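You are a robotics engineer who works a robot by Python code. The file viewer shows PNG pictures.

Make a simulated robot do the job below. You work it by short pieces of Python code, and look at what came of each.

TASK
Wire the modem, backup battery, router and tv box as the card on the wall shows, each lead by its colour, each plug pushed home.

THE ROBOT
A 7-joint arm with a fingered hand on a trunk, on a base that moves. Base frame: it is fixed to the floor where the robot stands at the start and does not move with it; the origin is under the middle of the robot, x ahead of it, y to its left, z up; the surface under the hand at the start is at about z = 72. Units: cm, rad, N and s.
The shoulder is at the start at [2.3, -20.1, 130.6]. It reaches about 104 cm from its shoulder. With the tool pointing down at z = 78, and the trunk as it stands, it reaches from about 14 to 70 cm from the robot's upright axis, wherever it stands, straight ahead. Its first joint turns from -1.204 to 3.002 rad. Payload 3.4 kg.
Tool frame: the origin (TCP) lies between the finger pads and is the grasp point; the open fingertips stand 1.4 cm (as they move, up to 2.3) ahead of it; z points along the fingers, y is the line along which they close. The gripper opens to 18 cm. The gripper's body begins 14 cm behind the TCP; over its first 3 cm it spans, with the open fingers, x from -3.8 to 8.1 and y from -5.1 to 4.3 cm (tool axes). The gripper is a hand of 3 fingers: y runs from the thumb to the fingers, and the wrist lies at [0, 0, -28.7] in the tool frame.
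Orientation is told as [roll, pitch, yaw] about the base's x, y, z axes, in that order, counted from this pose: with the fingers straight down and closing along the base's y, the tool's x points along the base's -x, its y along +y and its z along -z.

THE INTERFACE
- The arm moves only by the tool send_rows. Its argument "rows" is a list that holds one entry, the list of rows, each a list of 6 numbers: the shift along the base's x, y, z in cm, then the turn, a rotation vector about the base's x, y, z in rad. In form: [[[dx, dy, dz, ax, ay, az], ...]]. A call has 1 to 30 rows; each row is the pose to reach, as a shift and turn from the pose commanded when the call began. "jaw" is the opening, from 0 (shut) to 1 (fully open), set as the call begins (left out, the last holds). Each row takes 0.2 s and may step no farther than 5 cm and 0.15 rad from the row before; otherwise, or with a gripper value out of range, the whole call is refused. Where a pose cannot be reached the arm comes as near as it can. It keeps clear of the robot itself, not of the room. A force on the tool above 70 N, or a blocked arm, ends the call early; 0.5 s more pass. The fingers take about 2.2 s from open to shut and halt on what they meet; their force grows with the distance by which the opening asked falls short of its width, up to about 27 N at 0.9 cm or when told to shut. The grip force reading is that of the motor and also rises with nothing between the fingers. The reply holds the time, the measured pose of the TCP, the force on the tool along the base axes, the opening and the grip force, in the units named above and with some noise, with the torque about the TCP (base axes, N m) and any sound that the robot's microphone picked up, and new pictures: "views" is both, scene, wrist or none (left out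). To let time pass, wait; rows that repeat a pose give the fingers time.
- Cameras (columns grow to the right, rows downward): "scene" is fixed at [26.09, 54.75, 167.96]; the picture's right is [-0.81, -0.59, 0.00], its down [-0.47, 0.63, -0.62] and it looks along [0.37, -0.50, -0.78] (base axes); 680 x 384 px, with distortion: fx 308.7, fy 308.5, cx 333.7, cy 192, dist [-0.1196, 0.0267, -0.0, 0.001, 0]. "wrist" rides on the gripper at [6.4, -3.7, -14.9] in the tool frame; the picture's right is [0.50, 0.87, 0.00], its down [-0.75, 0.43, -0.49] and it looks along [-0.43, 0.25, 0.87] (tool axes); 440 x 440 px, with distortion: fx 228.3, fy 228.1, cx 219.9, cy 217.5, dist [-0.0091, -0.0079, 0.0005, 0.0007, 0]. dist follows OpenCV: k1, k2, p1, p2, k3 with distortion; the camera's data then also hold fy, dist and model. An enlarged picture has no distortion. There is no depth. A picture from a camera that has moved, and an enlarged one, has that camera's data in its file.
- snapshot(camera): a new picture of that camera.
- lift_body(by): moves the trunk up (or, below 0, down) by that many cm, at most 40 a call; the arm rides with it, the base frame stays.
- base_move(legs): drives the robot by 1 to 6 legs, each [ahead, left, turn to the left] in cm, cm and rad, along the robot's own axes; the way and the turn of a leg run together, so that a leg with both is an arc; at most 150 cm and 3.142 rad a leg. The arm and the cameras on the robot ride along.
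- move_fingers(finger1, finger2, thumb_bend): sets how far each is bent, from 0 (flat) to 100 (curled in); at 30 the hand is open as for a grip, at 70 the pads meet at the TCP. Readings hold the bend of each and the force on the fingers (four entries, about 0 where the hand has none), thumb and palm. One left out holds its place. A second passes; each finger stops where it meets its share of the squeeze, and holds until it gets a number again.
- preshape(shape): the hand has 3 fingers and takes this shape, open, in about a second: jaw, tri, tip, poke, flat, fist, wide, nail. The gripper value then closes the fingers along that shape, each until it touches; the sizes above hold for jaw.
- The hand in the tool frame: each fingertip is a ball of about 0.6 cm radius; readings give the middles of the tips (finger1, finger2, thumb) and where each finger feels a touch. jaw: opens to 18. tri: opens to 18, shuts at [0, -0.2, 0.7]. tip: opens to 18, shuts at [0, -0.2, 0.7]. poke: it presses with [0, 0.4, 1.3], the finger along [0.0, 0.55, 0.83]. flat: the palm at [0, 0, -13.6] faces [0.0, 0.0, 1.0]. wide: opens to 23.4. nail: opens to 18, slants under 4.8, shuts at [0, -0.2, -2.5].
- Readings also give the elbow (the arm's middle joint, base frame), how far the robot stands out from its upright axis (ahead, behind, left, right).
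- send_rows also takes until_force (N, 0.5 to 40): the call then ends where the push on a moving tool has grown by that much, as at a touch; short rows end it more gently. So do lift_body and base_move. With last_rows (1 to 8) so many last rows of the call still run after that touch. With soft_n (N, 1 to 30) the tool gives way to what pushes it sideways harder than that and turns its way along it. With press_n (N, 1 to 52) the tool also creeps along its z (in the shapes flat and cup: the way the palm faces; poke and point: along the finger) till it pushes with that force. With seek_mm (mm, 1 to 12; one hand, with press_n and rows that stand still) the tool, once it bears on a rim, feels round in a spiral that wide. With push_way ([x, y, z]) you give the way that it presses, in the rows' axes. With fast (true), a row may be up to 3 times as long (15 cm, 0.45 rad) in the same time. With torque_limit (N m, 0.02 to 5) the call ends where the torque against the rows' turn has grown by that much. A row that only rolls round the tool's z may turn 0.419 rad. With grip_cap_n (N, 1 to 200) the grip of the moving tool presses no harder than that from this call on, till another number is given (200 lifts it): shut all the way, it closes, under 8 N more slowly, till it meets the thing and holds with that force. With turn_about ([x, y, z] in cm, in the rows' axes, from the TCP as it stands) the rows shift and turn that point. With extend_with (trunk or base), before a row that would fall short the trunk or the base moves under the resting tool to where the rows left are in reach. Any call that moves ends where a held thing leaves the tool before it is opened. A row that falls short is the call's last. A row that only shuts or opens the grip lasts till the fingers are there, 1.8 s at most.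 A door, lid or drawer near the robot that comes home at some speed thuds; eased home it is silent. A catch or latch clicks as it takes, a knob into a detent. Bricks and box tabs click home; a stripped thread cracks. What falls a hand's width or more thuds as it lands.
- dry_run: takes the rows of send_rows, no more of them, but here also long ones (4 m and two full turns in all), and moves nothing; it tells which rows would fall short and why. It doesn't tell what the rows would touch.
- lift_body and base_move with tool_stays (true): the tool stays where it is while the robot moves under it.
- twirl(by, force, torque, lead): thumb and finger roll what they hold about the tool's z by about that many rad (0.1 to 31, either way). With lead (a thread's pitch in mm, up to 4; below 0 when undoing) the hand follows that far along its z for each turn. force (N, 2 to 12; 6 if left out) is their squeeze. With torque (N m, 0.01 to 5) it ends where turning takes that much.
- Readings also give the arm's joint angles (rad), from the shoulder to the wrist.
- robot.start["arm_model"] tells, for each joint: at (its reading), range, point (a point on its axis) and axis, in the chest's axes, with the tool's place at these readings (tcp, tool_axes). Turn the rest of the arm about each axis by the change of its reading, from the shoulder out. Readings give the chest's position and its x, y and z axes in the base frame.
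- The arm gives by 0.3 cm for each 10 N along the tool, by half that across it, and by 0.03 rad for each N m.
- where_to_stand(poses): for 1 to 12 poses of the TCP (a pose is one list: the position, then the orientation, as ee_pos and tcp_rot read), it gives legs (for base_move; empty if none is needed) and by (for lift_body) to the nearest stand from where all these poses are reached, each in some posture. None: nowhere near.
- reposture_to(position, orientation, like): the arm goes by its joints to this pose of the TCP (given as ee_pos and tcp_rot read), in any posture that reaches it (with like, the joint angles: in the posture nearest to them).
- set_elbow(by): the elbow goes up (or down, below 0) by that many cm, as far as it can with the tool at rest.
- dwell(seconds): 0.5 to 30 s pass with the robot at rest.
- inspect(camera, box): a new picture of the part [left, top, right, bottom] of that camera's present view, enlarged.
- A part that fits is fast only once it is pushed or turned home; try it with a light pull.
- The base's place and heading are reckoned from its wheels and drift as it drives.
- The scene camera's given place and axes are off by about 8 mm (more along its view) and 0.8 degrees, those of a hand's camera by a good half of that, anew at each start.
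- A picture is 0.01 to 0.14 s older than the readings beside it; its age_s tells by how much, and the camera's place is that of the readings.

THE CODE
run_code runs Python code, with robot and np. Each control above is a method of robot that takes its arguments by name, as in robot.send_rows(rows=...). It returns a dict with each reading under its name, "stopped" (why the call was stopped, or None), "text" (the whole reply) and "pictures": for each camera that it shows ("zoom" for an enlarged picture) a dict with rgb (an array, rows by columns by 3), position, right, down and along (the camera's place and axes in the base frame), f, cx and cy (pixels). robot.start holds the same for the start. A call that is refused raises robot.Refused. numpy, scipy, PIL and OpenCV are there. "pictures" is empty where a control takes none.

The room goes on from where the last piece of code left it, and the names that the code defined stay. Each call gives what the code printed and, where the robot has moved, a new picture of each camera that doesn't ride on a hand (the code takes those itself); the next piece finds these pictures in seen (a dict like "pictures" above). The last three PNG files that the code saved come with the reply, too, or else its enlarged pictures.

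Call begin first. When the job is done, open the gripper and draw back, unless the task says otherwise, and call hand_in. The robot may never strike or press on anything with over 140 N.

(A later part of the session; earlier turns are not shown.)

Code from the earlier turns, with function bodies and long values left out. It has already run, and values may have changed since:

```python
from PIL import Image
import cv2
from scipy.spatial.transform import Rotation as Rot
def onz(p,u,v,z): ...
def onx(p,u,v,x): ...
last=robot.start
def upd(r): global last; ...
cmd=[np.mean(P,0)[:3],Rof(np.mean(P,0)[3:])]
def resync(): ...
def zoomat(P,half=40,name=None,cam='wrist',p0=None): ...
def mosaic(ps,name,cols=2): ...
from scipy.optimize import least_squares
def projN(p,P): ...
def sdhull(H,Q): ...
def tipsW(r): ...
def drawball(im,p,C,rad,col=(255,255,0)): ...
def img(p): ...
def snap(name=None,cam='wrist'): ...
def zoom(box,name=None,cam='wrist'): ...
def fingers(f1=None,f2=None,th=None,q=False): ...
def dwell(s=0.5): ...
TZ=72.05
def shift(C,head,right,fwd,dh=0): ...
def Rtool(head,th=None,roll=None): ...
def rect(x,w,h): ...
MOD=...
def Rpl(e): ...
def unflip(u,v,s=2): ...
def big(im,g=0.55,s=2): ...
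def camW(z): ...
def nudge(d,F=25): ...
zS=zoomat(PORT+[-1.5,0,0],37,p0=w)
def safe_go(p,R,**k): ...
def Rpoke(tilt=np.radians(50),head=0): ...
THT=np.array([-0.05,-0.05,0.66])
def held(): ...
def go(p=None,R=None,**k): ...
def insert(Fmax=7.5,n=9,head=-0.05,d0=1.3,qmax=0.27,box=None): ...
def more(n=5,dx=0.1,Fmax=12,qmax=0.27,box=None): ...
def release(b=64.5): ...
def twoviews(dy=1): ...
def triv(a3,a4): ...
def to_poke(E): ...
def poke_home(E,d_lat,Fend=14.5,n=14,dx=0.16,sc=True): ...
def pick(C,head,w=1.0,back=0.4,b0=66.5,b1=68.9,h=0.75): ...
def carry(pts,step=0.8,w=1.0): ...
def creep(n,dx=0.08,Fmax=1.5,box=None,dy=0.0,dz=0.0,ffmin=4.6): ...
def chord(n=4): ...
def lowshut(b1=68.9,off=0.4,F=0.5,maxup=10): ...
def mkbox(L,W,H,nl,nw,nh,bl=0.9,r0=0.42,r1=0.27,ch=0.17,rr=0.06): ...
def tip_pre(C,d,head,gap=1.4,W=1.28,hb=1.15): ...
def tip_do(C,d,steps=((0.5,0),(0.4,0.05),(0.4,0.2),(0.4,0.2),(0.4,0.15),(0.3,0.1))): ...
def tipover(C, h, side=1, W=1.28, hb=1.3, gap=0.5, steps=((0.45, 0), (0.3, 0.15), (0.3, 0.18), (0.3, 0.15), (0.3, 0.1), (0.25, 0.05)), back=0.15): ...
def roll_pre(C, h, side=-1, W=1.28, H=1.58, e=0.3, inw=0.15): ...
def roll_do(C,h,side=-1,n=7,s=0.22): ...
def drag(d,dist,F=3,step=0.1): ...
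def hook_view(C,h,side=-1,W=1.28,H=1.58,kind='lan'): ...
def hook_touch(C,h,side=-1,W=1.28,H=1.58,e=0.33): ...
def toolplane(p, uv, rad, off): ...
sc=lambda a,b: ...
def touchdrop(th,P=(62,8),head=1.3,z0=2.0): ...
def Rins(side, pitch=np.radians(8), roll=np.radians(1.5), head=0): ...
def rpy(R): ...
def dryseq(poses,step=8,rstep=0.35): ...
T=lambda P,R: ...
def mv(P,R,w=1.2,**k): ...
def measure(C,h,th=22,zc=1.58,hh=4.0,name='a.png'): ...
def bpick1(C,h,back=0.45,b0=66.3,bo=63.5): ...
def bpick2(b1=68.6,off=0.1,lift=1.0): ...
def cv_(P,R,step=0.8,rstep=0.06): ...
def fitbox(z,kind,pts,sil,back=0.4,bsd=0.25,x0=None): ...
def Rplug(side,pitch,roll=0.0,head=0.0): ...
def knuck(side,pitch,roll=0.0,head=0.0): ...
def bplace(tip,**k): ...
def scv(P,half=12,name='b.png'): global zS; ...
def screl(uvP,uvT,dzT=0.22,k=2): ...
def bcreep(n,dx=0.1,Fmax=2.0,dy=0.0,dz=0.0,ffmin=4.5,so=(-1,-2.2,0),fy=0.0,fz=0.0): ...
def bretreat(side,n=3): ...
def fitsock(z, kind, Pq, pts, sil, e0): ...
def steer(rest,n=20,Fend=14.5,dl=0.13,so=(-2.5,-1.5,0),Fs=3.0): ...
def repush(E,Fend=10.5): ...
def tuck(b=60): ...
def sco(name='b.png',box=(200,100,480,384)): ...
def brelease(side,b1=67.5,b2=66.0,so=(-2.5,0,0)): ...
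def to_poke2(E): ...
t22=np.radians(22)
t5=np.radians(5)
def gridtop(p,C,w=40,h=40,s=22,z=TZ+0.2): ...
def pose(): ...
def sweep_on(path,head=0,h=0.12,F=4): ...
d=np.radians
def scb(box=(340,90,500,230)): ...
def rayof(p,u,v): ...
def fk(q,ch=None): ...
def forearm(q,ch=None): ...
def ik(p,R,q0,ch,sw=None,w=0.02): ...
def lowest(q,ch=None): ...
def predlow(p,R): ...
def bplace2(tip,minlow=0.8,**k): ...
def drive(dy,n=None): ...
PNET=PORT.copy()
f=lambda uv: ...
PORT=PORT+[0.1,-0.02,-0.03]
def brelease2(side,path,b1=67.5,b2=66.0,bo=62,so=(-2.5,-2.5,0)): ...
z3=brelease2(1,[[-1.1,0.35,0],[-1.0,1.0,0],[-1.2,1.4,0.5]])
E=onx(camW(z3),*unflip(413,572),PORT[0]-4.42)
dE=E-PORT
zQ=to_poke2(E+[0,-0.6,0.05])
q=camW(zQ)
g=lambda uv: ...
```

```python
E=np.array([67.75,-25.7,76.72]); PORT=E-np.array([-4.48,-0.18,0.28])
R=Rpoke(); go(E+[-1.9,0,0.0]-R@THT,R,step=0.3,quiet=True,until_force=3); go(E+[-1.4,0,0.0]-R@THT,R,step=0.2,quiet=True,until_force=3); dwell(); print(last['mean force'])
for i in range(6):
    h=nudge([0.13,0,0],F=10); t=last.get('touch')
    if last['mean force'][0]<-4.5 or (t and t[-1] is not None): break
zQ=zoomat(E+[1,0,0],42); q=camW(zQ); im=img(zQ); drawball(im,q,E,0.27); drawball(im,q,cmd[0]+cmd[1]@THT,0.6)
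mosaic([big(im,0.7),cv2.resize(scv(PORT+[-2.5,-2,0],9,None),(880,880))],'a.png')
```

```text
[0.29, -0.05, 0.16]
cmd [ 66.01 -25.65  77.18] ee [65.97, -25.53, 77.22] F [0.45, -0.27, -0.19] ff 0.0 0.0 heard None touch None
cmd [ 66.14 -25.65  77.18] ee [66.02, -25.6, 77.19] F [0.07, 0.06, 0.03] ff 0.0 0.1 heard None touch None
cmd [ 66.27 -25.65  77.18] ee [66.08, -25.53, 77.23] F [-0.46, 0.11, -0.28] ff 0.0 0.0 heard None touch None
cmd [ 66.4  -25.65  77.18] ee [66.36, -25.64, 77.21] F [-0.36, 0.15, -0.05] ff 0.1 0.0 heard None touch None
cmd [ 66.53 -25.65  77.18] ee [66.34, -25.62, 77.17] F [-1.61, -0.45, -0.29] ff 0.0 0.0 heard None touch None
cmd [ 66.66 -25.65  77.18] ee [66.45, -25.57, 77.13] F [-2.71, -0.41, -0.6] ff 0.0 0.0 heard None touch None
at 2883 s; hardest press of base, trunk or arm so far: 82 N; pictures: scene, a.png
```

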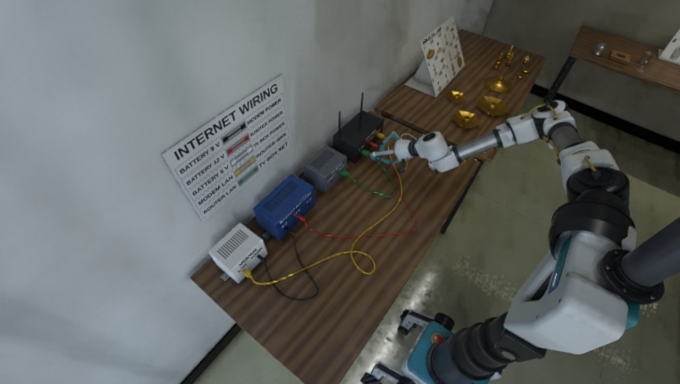

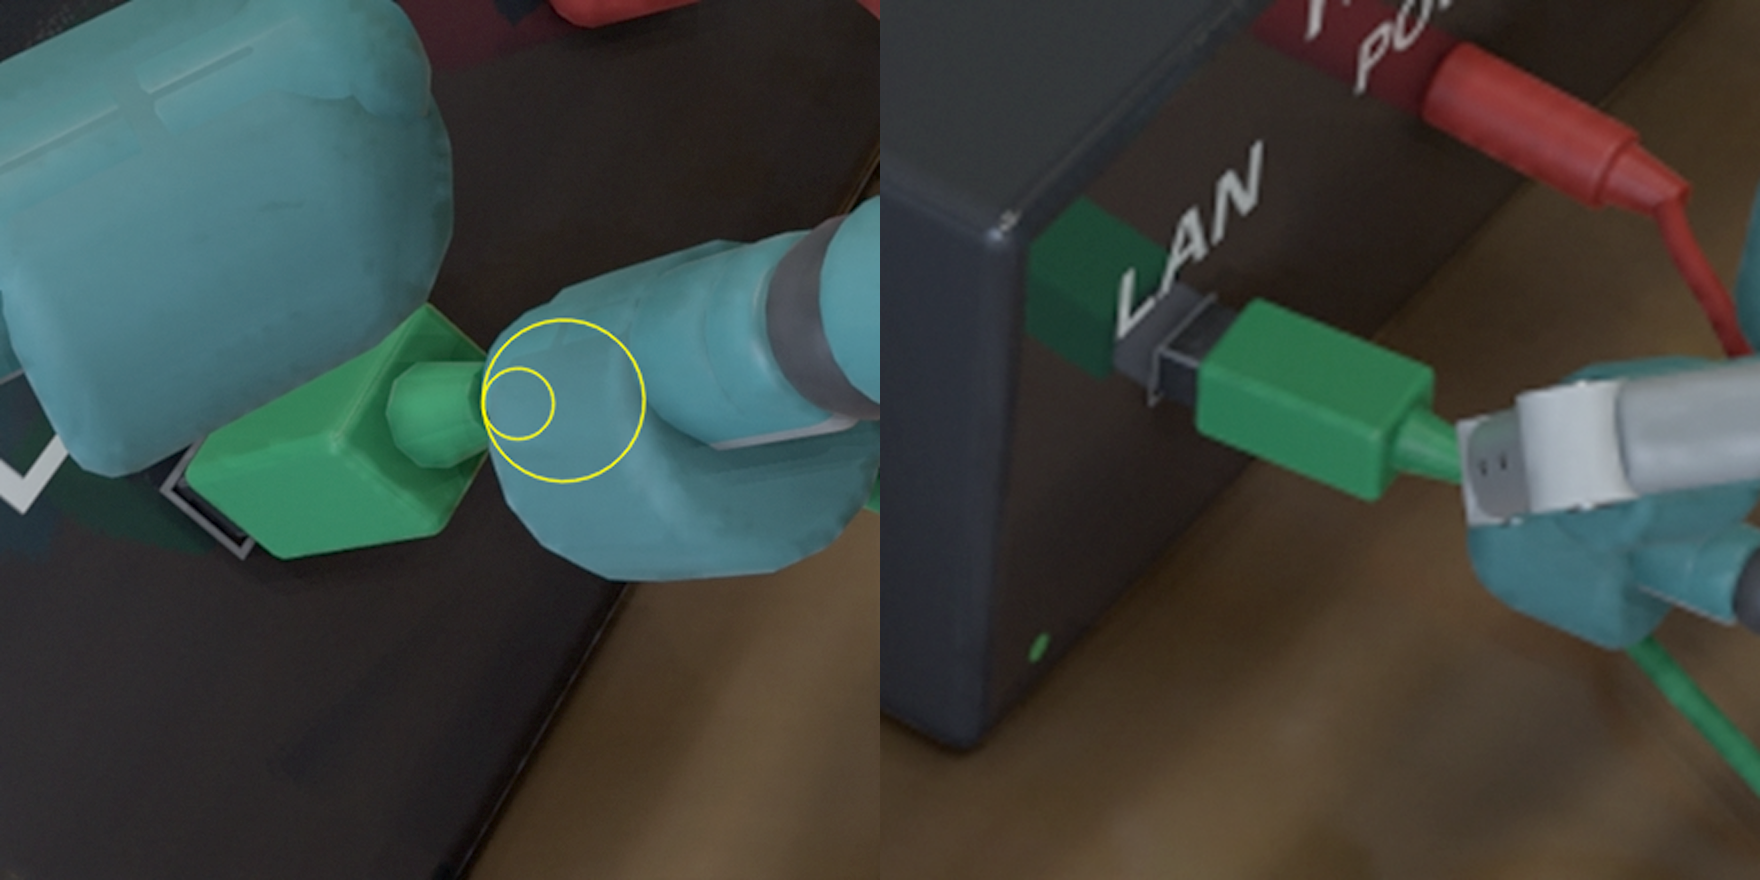

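```python
for i in range(4):
    h=nudge([0.13,0,0],F=10); t=last.get('touch')
    if last['mean force'][0]<-5.5 or (t and t[-1] is not None): break
if t and t[-1] is not None: rest=steer((0.15,-0.25),n=14,Fend=12.0,so=(-2.5,-2,0))
else: scv(PORT+[-2.5,-2,0],9,'a.png')
```

```text
cmd [ 66.79 -25.65  77.18] ee [66.66, -25.71, 77.13] F [-3.6, -0.76, -0.67] ff 0.1 0.0 heard None touch None
cmd [ 66.92 -25.65  77.18] ee [66.69, -25.69, 77.11] F [-5.02, -0.73, -1.06] ff 0.0 0.7 heard None touch [None, [0.0, 0.28, 1.19]]
cmd [ 67.07 -25.52  77.05] ee [66.7, -25.5, 77.09] F [-6.32, -0.45, -0.33] ff 0.0 1.4 heard None touch [None, [-0.02, 0.36, 1.1]]
cmd [ 67.22 -25.5   76.93] ee [66.86, -25.56, 76.87] F [-7.38, -0.32, -0.43] ff 0.0 1.8 heard None touch [None, [-0.05, 0.26, 1.1]]
cmd [ 67.37 -25.5   76.93] ee [66.87, -25.43, 76.82] F [-8.46, -0.65, -0.17] ff 0.0 2.6 heard None touch [None, [-0.01, 0.29, 1.03]]
cmd [ 67.52 -25.5   76.93] ee [67.14, -25.48, 76.94] F [-7.94, -0.32, -0.67] ff 0.1 2.1 heard snap touch [None, [-0.03, 0.37, 1.19]]
cmd [ 67.67 -25.5   76.93] ee [67.15, -25.48, 76.85] F [-8.4, -0.49, -0.02] ff 0.0 2.5 heard None touch [None, [-0.05, 0.22, 1.1]]
cmd [ 67.82 -25.5   76.93] ee [67.42, -25.54, 76.9] F [-8.72, -0.14, -0.52] ff 0.0 3.0 heard None touch [None, [0.0, 0.26, 1.1]]
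cmd [ 67.97 -25.5   76.93] ee [67.43, -25.33, 76.89] F [-11.49, 0.23, -0.32] ff 0.1 4.5 heard None touch [None, [0.01, 0.2, 1.15]]
cmd [ 68.12 -25.5   76.93] ee [67.5, -25.48, 76.79] F [-13.85, -0.1, 0.23] ff 0.0 6.5 heard None touch [None, [0.01, 0.21, 1.09]]
went 0.8100000000000023 rest [0. 0.]
at 2898 s; hardest press of base, trunk or arm so far: 82 N; pictures: scene, a.png
```

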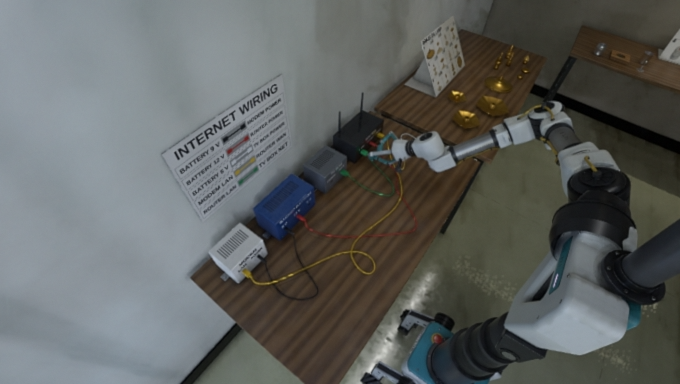

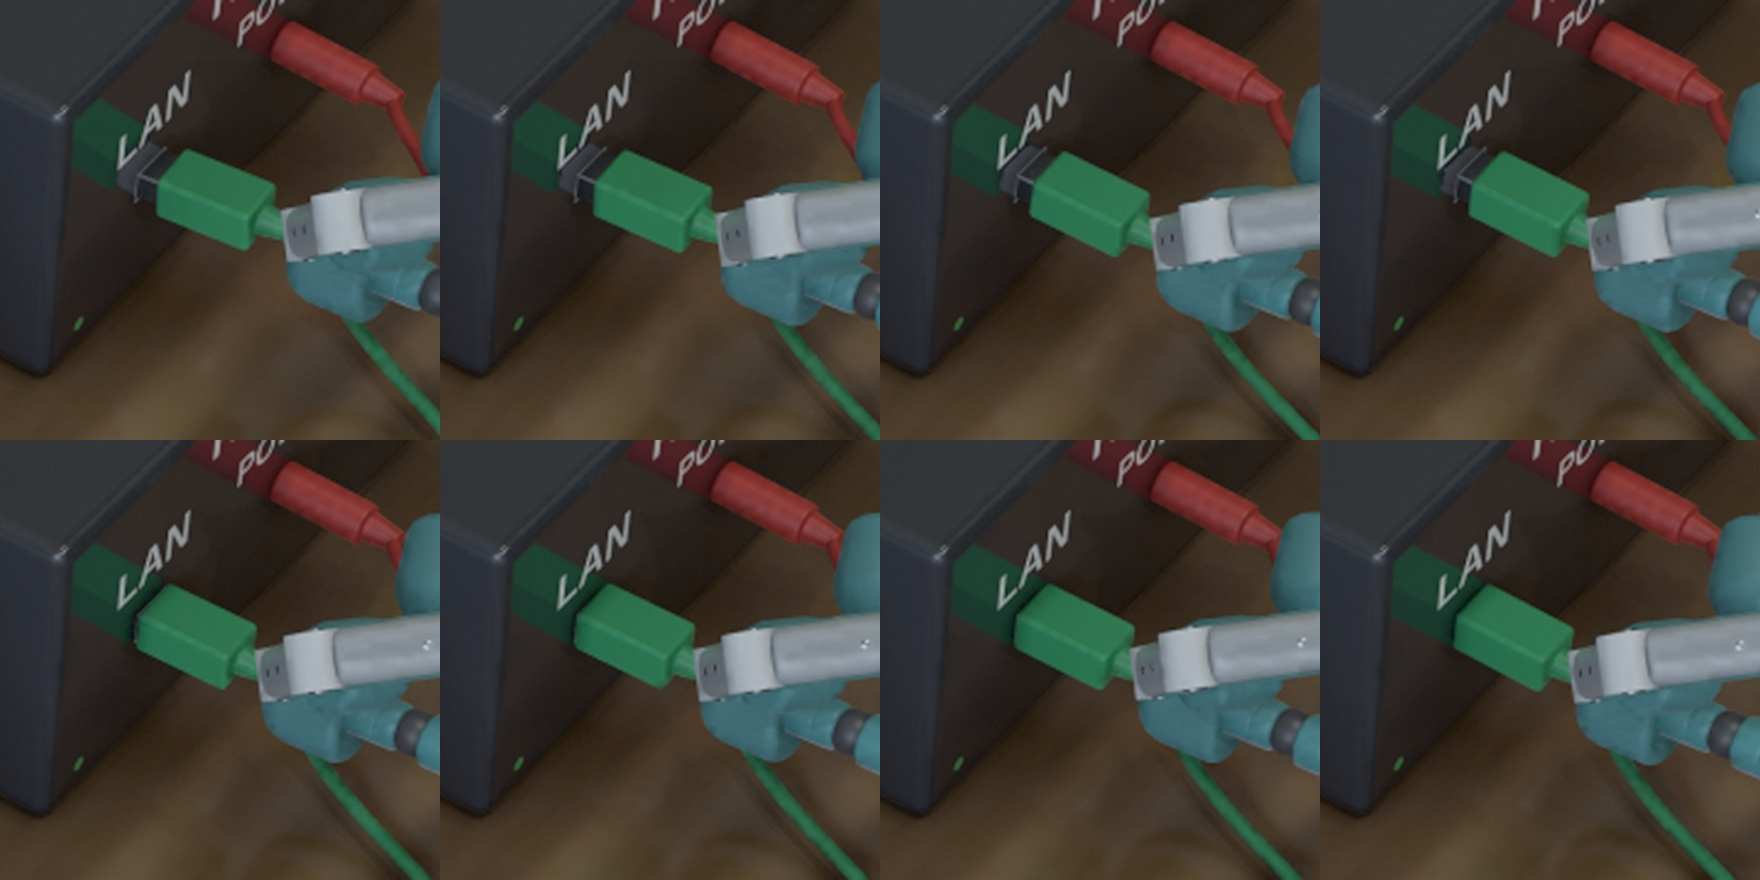

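```python
go(cmd[0]+[-2.5,0,0.4],step=0.4,quiet=True); dwell(); resync()
a=scv(PORT+[-1.5,-2,0],8,None); PLAN=PORT.copy()
go(cmd[0]+[-1,0,10],step=1.5,quiet=True); dwell(); resync()
r=safe_go([62,0,94],Rtool(0,d(15)),step=2,quiet=True); dwell(); print(last['elbow'],last['joint angles'])
Image.fromarray(a).save('c.png')
Image.fromarray(gridtop(snap(),[58,0],44,36)).save('a.png')
sco(box=(260,110,470,290))
```

```text
[32.81, -29.36, 123.76] [1.737, 0.789, -1.726, 2.004, 1.349, -1.381, 0.195]
at 2906 s; hardest press of base, trunk or arm so far: 82 N; pictures: scene, c.png, a.png, b.png
```

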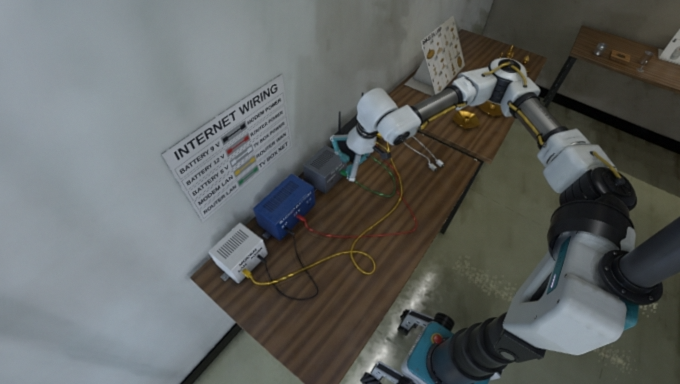

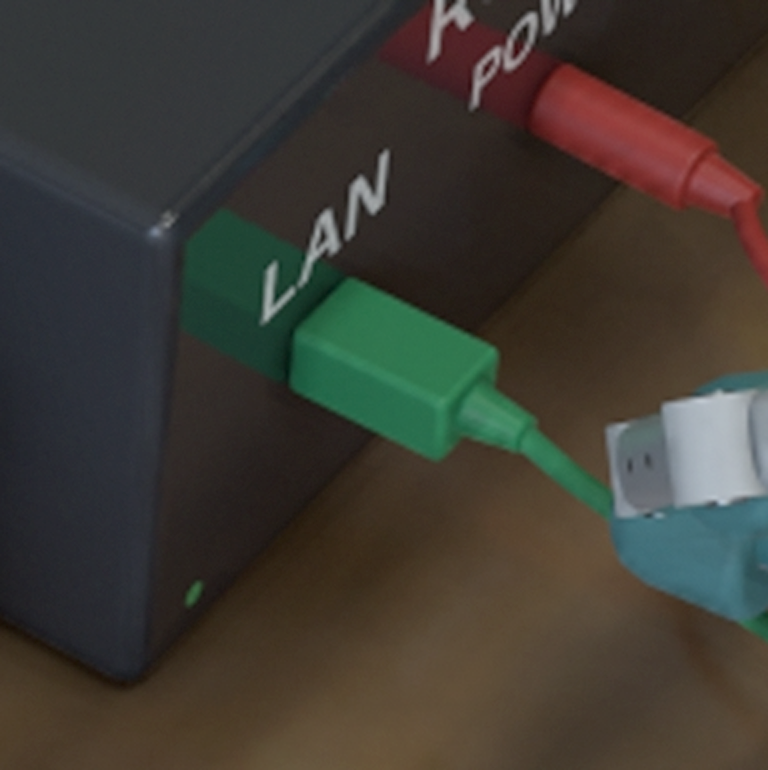

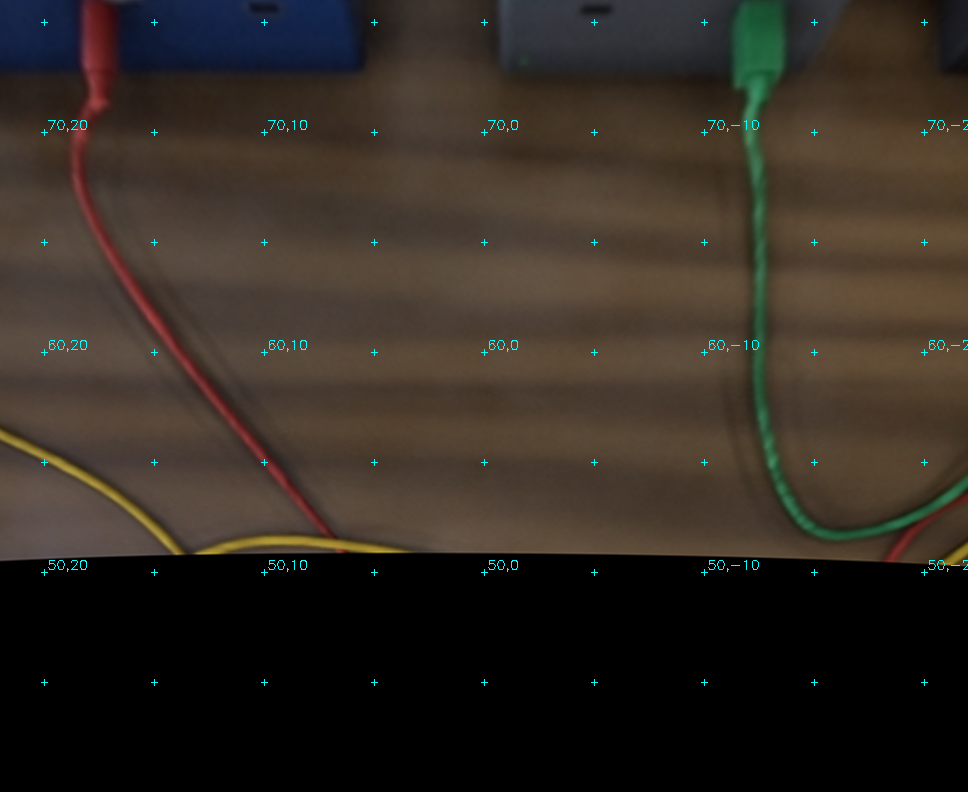

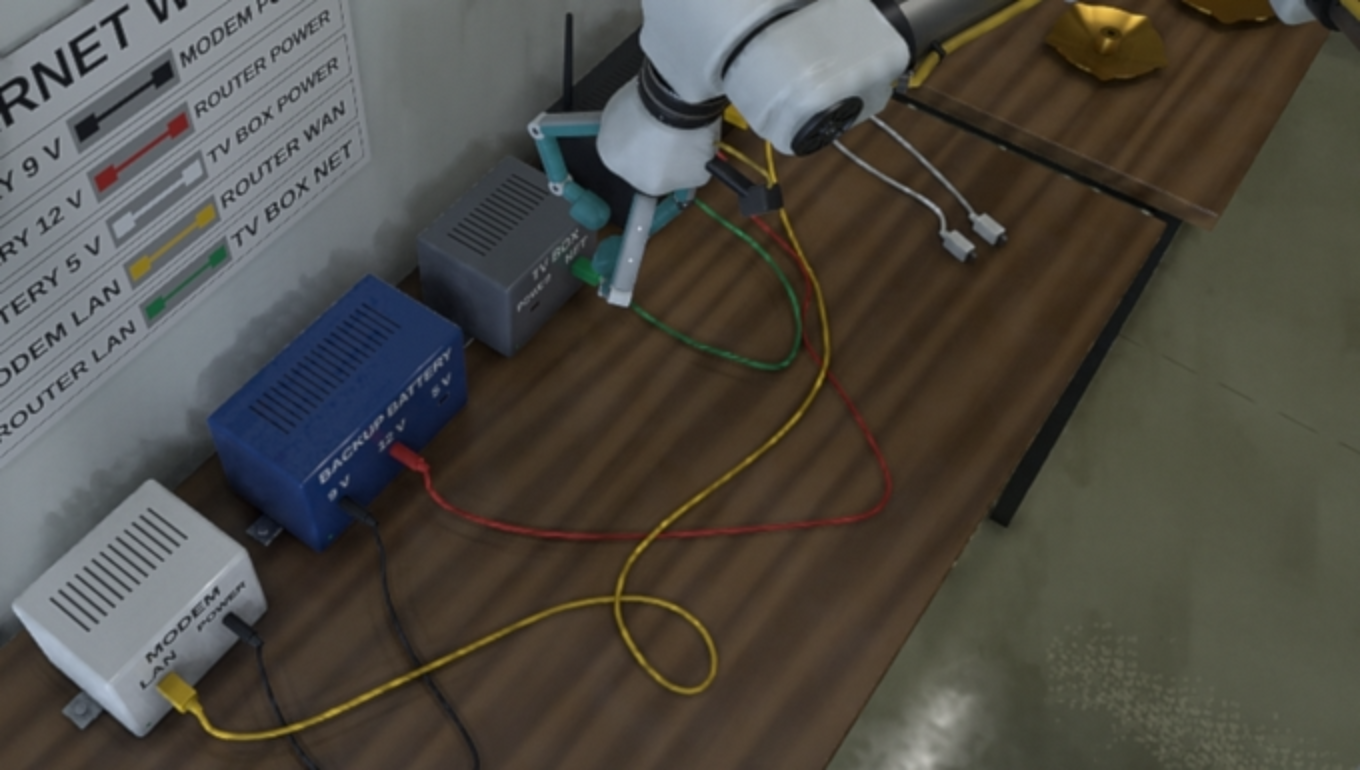

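```python
zz=zoom([250,130,480,340],cam='scene'); zz=dict(zz); zz['position']=np.array(zz['position'])+[0,2.3,0]
Image.fromarray(gridtop(zz,[51,-2],104,46,s=15)).save('a.png')
```

```text
at 2906 s; hardest press of base, trunk or arm so far: 82 N; pictures: a.png
```

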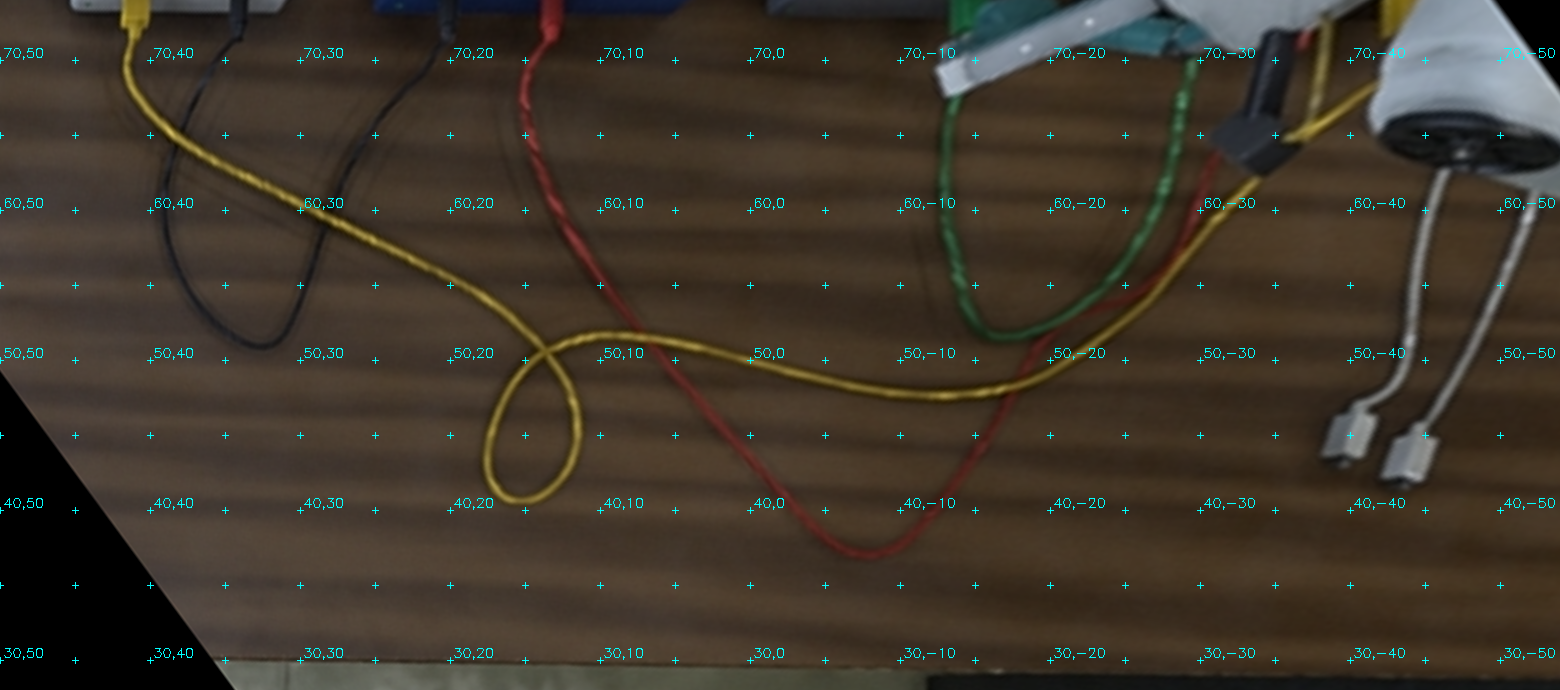

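```python
P0=np.array([50,-40,90.])
mv([56,-20,94],Rtool(0,t5)); drive(-15); mv(P0,Rtool(0,t5)); tuck()
CW=np.array([45.0,-39.2,TZ]); hW=d(-197)
for th in (51,40,30):
    dryseq([T(P0,Rtool(-np.pi/2,t5)),T(CW+[0,0,14],Rtool(d(-150),t22)),T(CW+[0,0,12],Rtool(hW,t22)),T(CW+[0,0,4],Rtool(hW,t22)),T(CW+[0,0,4],Rtool(hW,d(th))),T(CW+[0,0,0.6],Rtool(hW,d(th)))])
```

```text
None [-0.3, 0.97, -0.009] [56.71, -20.37, 94.72] [29.53, -47.71, 124.78] [1.806, 0.897, -1.723, 2.03, 1.578, -1.473, 0.075] low 46.6 0.0
[[2.61, 1.48, 0.78], [-1.39, 0.73, -4.56], [-0.06, -2.85, 0.77]]
16 rows: would fall short: row 11, 12, 13, 14, 15, 16 (row 11: joint 7 at its end (1 is at the shoulder); short by 0.1 cm and 0.559 rad; another posture of the arm reaches the last pose; with extend_with the robot looks for a place from which the rows are in reach)

15 rows: would fall short: row 11, 12, 13, 14, 15 (row 11: joint 7 at its end (1 is at the shoulder); short by 0.1 cm and 0.559 rad; another posture of the arm reaches the last pose; with extend_with the robot looks for a place from which the rows are in reach)

15 rows: would fall short: row 11, 12, 13, 14, 15 (row 11: joint 7 at its end (1 is at the shoulder); short by 0.1 cm and 0.559 rad; another posture of the arm reaches the last pose; with extend_with the robot looks for a place from which the rows are in reach)
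at 2921 s; hardest press of base, trunk or arm so far: 82 N; pictures: scene
```

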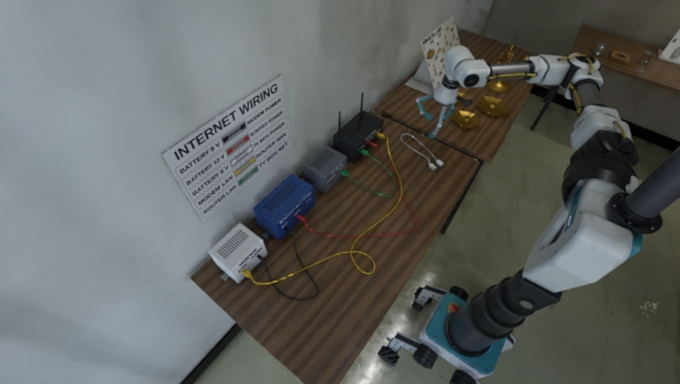

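```python
hH=d(-17)
mv(CW+[0,0,12],Rtool(hH,t22)); print(last['joint angles'])
zW1=measure(CW,hH,name='b.png'); print(last['joint angles'])
mv(CW+[0,0,5.0],Rtool(d(-80),t22)); dwell(); resync(); zW2=zoomat(CW+[0,0,0.9],42); print(last['joint angles'])
mosaic([big(zW1['rgb'],0.8),big(zW2['rgb'],0.8)],'a.png')
```

```text
[1.553, 1.557, -1.885, 2.445, 0.874, -1.22, 0.291]
[1.4, 1.491, -1.967, 2.344, 0.668, -1.075, 0.398]
[1.506, 1.204, -1.95, 2.243, 0.976, -1.539, 1.504]
at 2929 s; hardest press of base, trunk or arm so far: 82 N; pictures: scene, b.png, a.png
```

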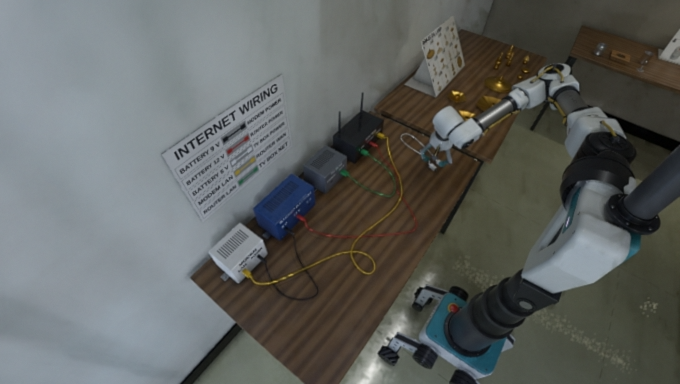

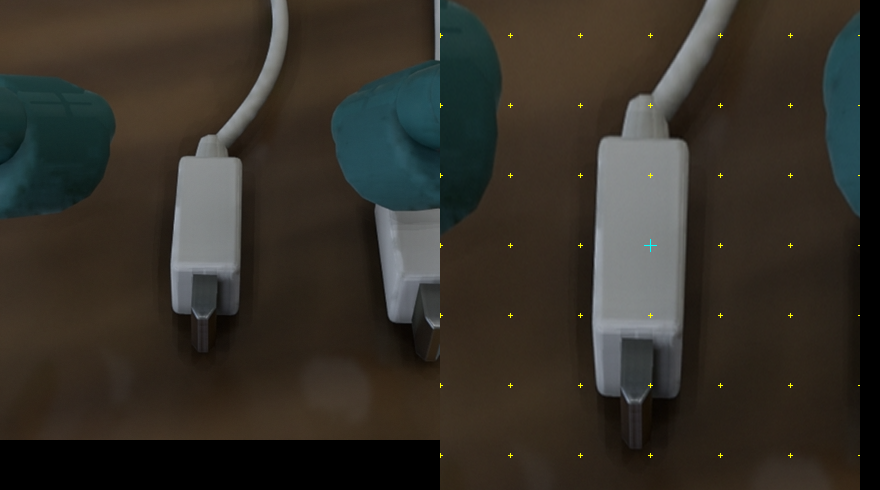

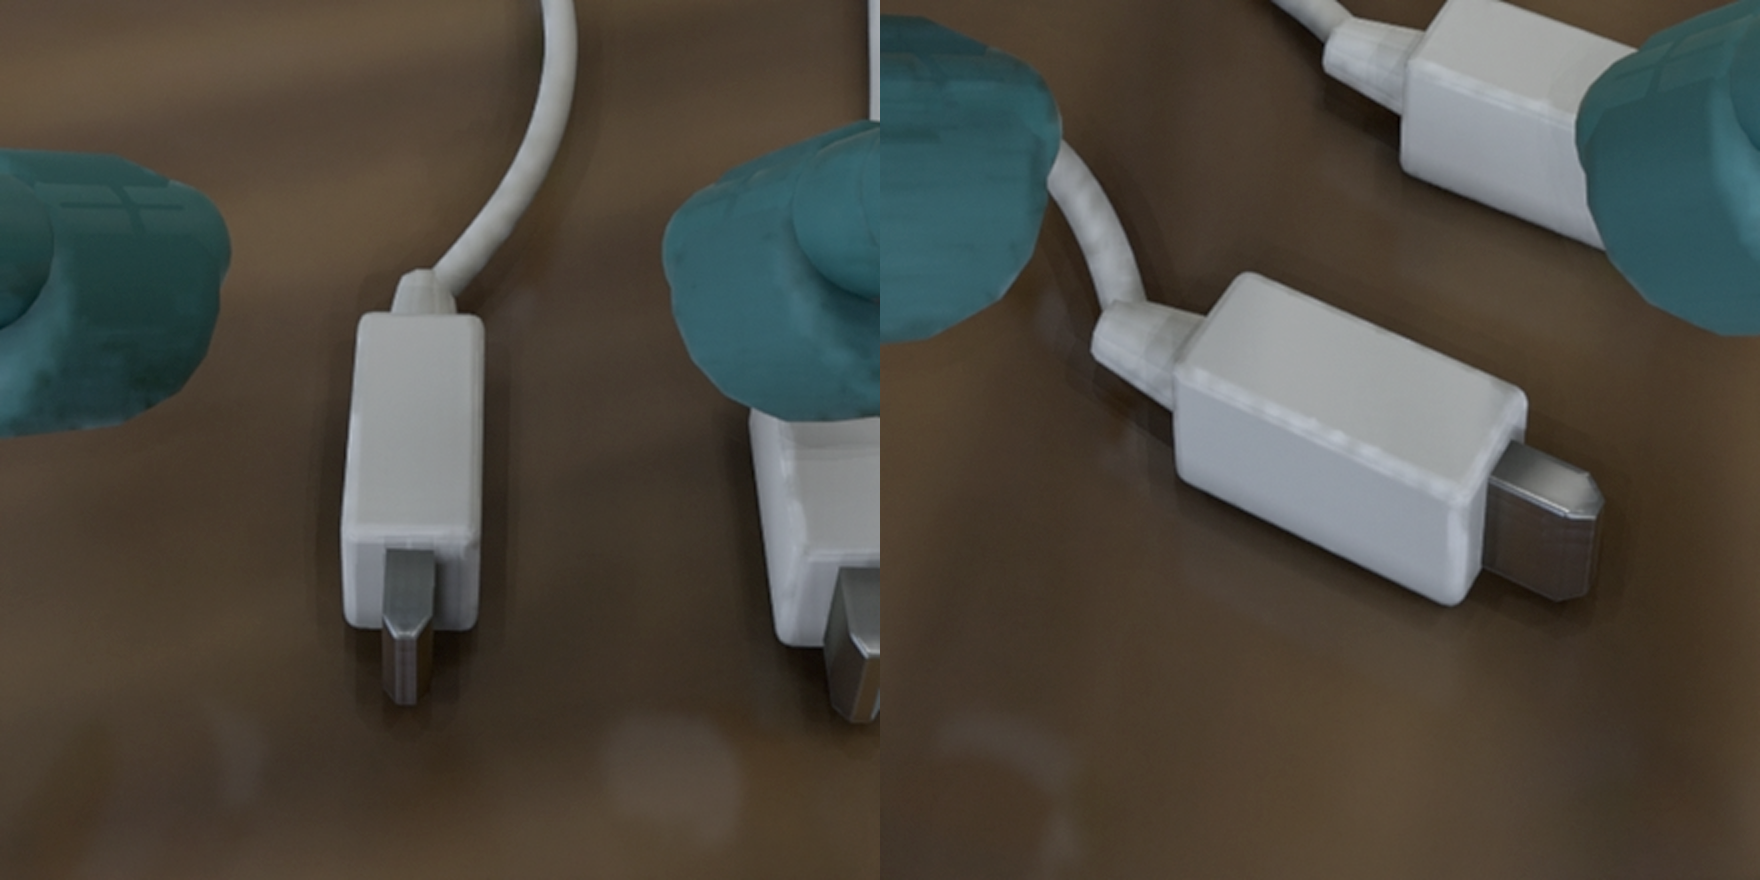

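```python
q1,q2=camW(zW1),camW(zW2)
s1=[('body',p) for p in [(380,313),(470,315),(355,340),(341,530),(343,600),(484,340),(481,520),(478,600),(365,629),(455,631)]]+[('nose',p) for p in [(384,600),(383,660),(434,570),(432,660),(405,704)]]+[('boot',(418,269))]
s2=[(k,(u-880,v)) for k,(u,v) in [('body',p) for p in [(1225,292),(1300,292),(1450,355),(1527,415),(1300,540),(1420,597),(1174,430)]]+[('nose',p) for p in [(1560,459),(1604,510),(1597,560),(1520,584),(1570,600)]]+[('boot',(1091,345)),('boot',(1140,384)),('boot',(1160,306))]]
def fu(x):
    M=mkbox(*x[4:10],bl=x[10]); Cc=np.array([x[0],x[1],x[2]]); Rr=Rpl([np.pi/2,0,x[3]]); res=[]
    for q,S in ((q1,s1),(q2,s2)):
        s=q['f']/np.linalg.norm(Cc-q['position'])
        for part,(u,v) in S: res.append(sdhull(projN(q,Cc+M[part]@Rr.T),np.array([unflip(u,v)]))[0]/s/0.02)
    return np.r_[res,(x[4:7]-[2.8,1.58,1.28])/0.2]
s=least_squares(fu,np.r_[45.2,-39.1,TZ+0.8,d(162),2.8,1.58,1.28,1.2,1.2,0.45,0.9]); print(s.x,np.degrees(s.x[3]),s.fun.round(1))
xU=s.x
```

```text
[ 42.81 -27.16  88.64   3.28   0.07   0.95   0.3    0.23  -1.15   0.6   -2.44] 187.99443105591305 [  0.7   0.7   0.2  -1.4  -1.6   0.2  -1.6  -1.8  -2.1  -2.3   3.    3.    2.    1.9   2.5  -0.4  -0.8  -0.7   0.2   1.4  -2.8  -0.7  -1.   -2.4
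  -3.2  -3.1  -1.8  -2.7   0.8  -0.2  -0.2 -13.7  -3.2  -4.9]
at 2929 s; hardest press of base, trunk or arm so far: 82 N; pictures: none, as the robot has not moved
```

```python
q1=zW1
def fu2(x):
    r=[]; M=mkbox(*x[4:10],bl=x[10]); Rr=Rpl([np.pi/2,0,x[3]])
    for q,S,o in ((q1,s1,x[11:14]),(q2,s2,np.zeros(3))):
        Cc=x[:3]+o; s=q['f']/np.linalg.norm(Cc-q['position'])
        for part,(u,v) in S: r.append(sdhull(projN(q,Cc+M[part]@Rr.T),np.array([unflip(u,v)]))[0]/s/0.02)
    return np.r_[r,(x[4:7]-[2.8,1.58,1.28])/0.1,x[11:14]/0.2,(x[2]-x[5]/2-TZ)/0.1]
s=least_squares(fu2,np.r_[45.2,-39.1,TZ+0.8,d(162),2.8,1.58,1.28,1.2,1.2,0.45,0.9,0,0,0]); xU=s.x; print(xU.round(2).tolist(),np.degrees(s.x[3]),s.fun.round(1))
```

```text
[44.64, -39.2, 72.9, 2.81, 2.72, 1.57, 1.28, 0.91, 1.21, 0.43, 1.04, 0.39, 0.13, 0.22] 160.875752998078 [-0.2 -0.1  0.8 -0.4  0.2 -0.3  0.2 -0.3  0.2 -0.1 -0.5  0.   0.3  0.1 -0.2  0.3  0.2 -0.8 -0.1 -0.2  0.4  0.4 -0.1  0.1  0.2 -0.2 -0.   0.2 -0.3
 -0.8  1.1 -0.8 -0.1  0.   1.9  0.7  1.1  0.7]
at 2929 s; hardest press of base, trunk or arm so far: 82 N; pictures: none, as the robot has not moved
```

```python
MOD['usb']=mkbox(2.76,1.58,1.28,0.95,1.2,0.44,0.98); MOD['usb']['hole']=rect(0,1.3,0.55); KIND='usb'
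CW1,hH=shift(CW,d(-17),-0.13,0.2,-0.037)
TH=d(28)
mv(CW1+[0,0,6],Rtool(hH))
bpick1(CW1,hH,back=0.0,bo=64.3); print(last['elbow'],last['joint angles'])
```

```text
down z 74.5 F [-0.36, -0.18, -0.08] ff 0.0 0.0 tipz [73.4 73.3] q None tips [1.67, 1.0, 0.75] [-0.04, -2.0, 0.84]
near z 74.51 F [-0.1, -0.15, -0.01] ff 0.1 0.0 tipz [73.56 73.51] q None tips [1.27, 0.77, 0.7] [0.02, -1.5, 0.72]
[9.13, -57.39, 116.56] [1.33, 1.464, -2.066, 2.316, 0.361, -1.018, 0.627]
at 2938 s; hardest press of base, trunk or arm so far: 82 N; pictures: scene, a.png
```

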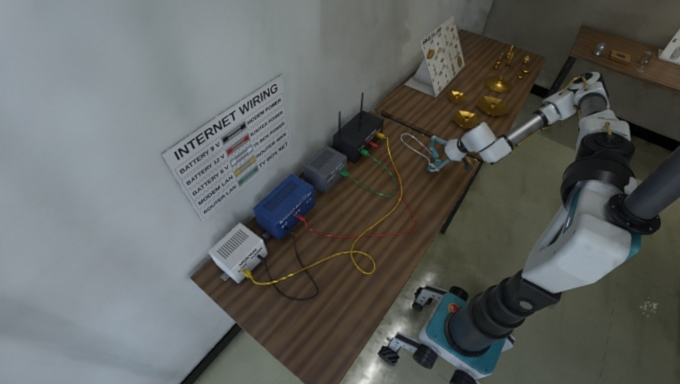

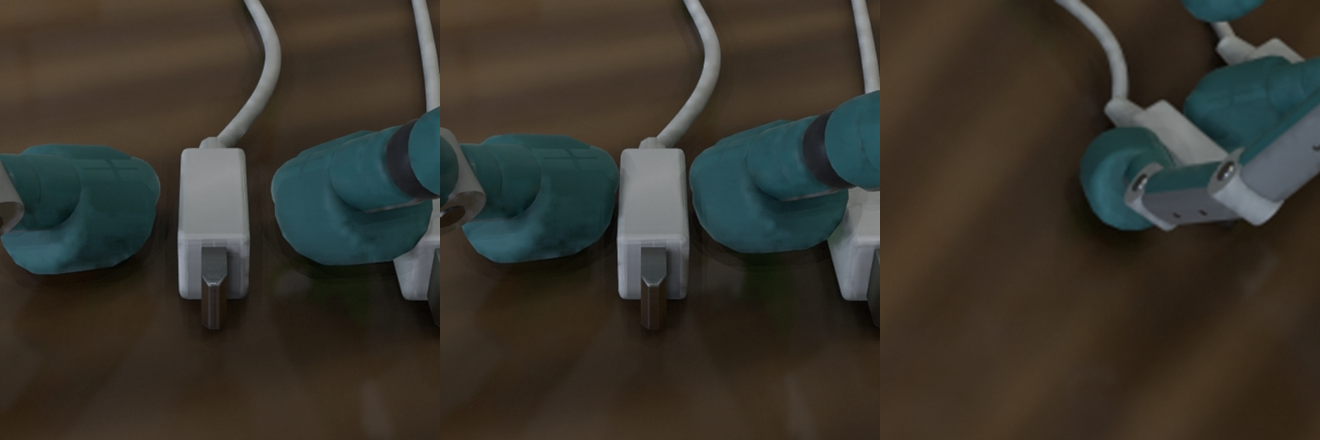

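```python
bpick2(b1=68.45); zpick=cmd[0][2]-1.0
way=[(np.array([45,-38,80.]),Rtool(hH)),(np.array([43,-24,82.]),Rtool(d(0))),(np.array([41,-8,82.]),Rtool(d(25))),(np.array([39,4.5,79.]),Rtool(d(45))),(np.array([39,4.5,73.]),Rtool(d(45)))]
dryseq([T(*w) for w in way])
```

```text
touch z 73.74 F [0.31, 0.19, 0.47] ff 0.3 0.5 tipz [72.75 72.8 ] q None tips [1.39, 0.79, 0.7] [0.01, -1.52, 0.65]
[None, None, [0.48, -1.75, 1.43]]
free 4 z 73.86 F [-0.04, -0.15, -0.07] ff 0.0 0.2 tipz [72.87 72.88] q None tips [1.33, 0.76, 0.72] [0.01, -1.51, 0.7]
shut z 73.85 F [0.22, 0.12, 0.31] ff 7.0 7.0 tipz [73.03 72.96] q 0.03 tips [0.98, 0.76, 0.69] [-0.02, -1.09, 0.72]
chord 1.34 skew -0.01 touch z 0.68 0.70 ff 7.0 7.0
chord 1.36 skew 0.12 touch z 0.74 0.74 ff 7.0 7.0
9 rows: would fall short: row 4, 5, 6, 7, 8, 9 (row 4: the arm would meet the robot's body; short by 2.7 cm and 0.07 rad; another posture of the arm reaches the last pose; with extend_with the robot looks for a place from which the rows are in reach)
at 2960 s; hardest press of base, trunk or arm so far: 82 N; pictures: scene, a.png
```

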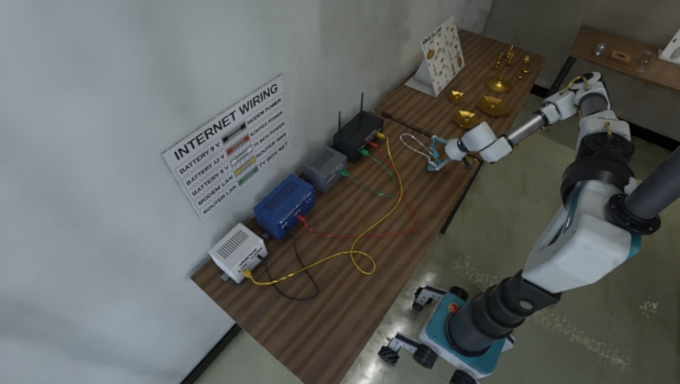

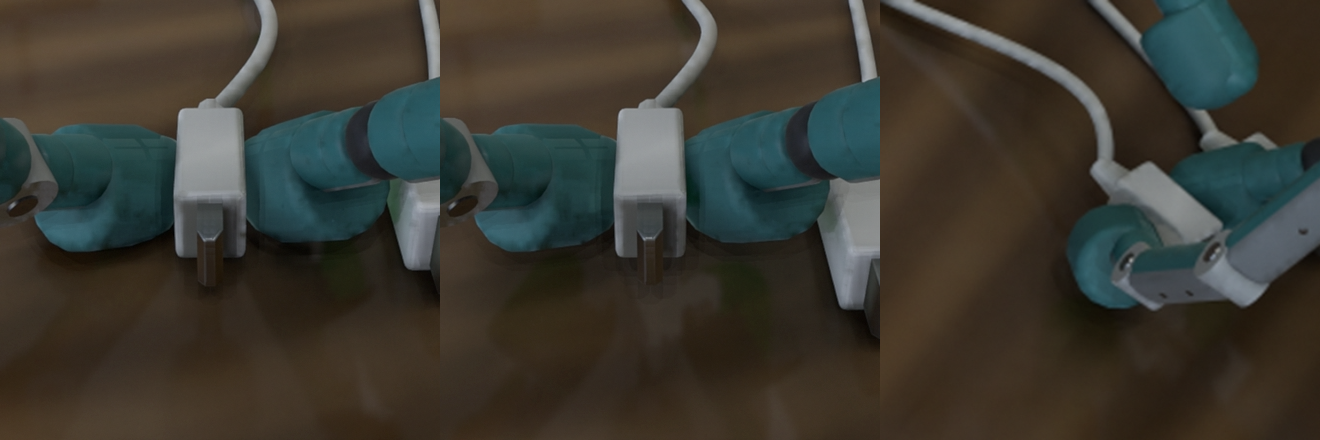

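```python
ok=cv_(np.array([45,-38,88.]),Rtool(hH)); ims=[]
def ride(dy):
    r=upd(robot.base_move(legs=[[0,dy,0]])); dwell(); resync()
    print(r['stopped'],last['robot x, y, heading'],last['ee_pos'],last['finger forces'][0],last['mean force']); return not r['stopped']
for dy in (14,14,12):
    if not ok: break
    ok=ride(dy) and held(); ims.append(scb((330,100,500,260)))
mosaic(ims,'a.png',2)
```

```text
None [-0.63, 14.36, -0.007] [45.05, -24.9, 88.77] 7.0 [-0.05, -0.15, -0.54]
None [-0.68, 27.86, -0.003] [45.26, -10.56, 88.84] 7.0 [0.13, -0.17, 0.07]
None [-0.46, 39.37, -0.011] [45.36, 0.4, 88.69] 6.9 [0.12, 0.08, 0.12]
at 2978 s; hardest press of base, trunk or arm so far: 82 N; pictures: scene, a.png
```

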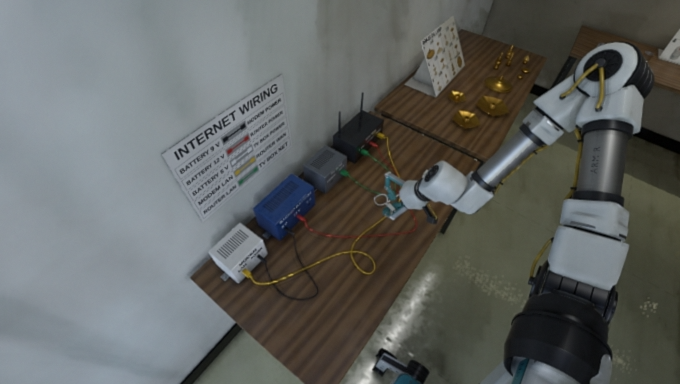

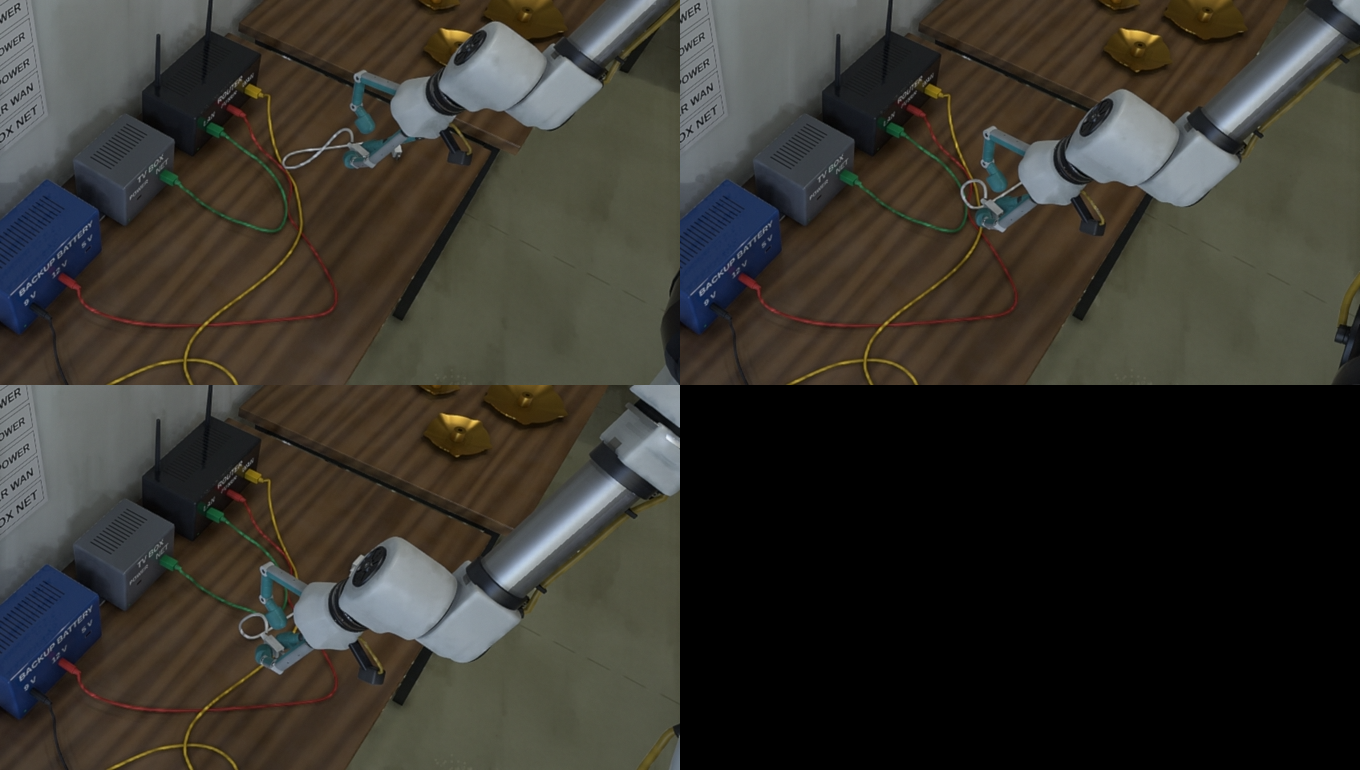

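```python
a=big(snap()['rgb'],0.9)
ok=cv_(np.array([42,3,84.]),Rtool(d(15))) and cv_(np.array([39.5,4.5,78.]),Rtool(d(45)))
print(last['elbow'],last['joint angles'],lowest(last['joint angles']))
mosaic([a,big(snap()['rgb'],0.9)],'a.png'); sco(box=(330,110,490,270))
```

```text
resync [-0.13 -0.55 -0.23]
[11.6, -15.88, 133.48] [-0.326, 2.035, -0.632, 2.203, -0.105, 0.026, 0.298] 24.7
at 2987 s; hardest press of base, trunk or arm so far: 82 N; pictures: scene, a.png, b.png
```

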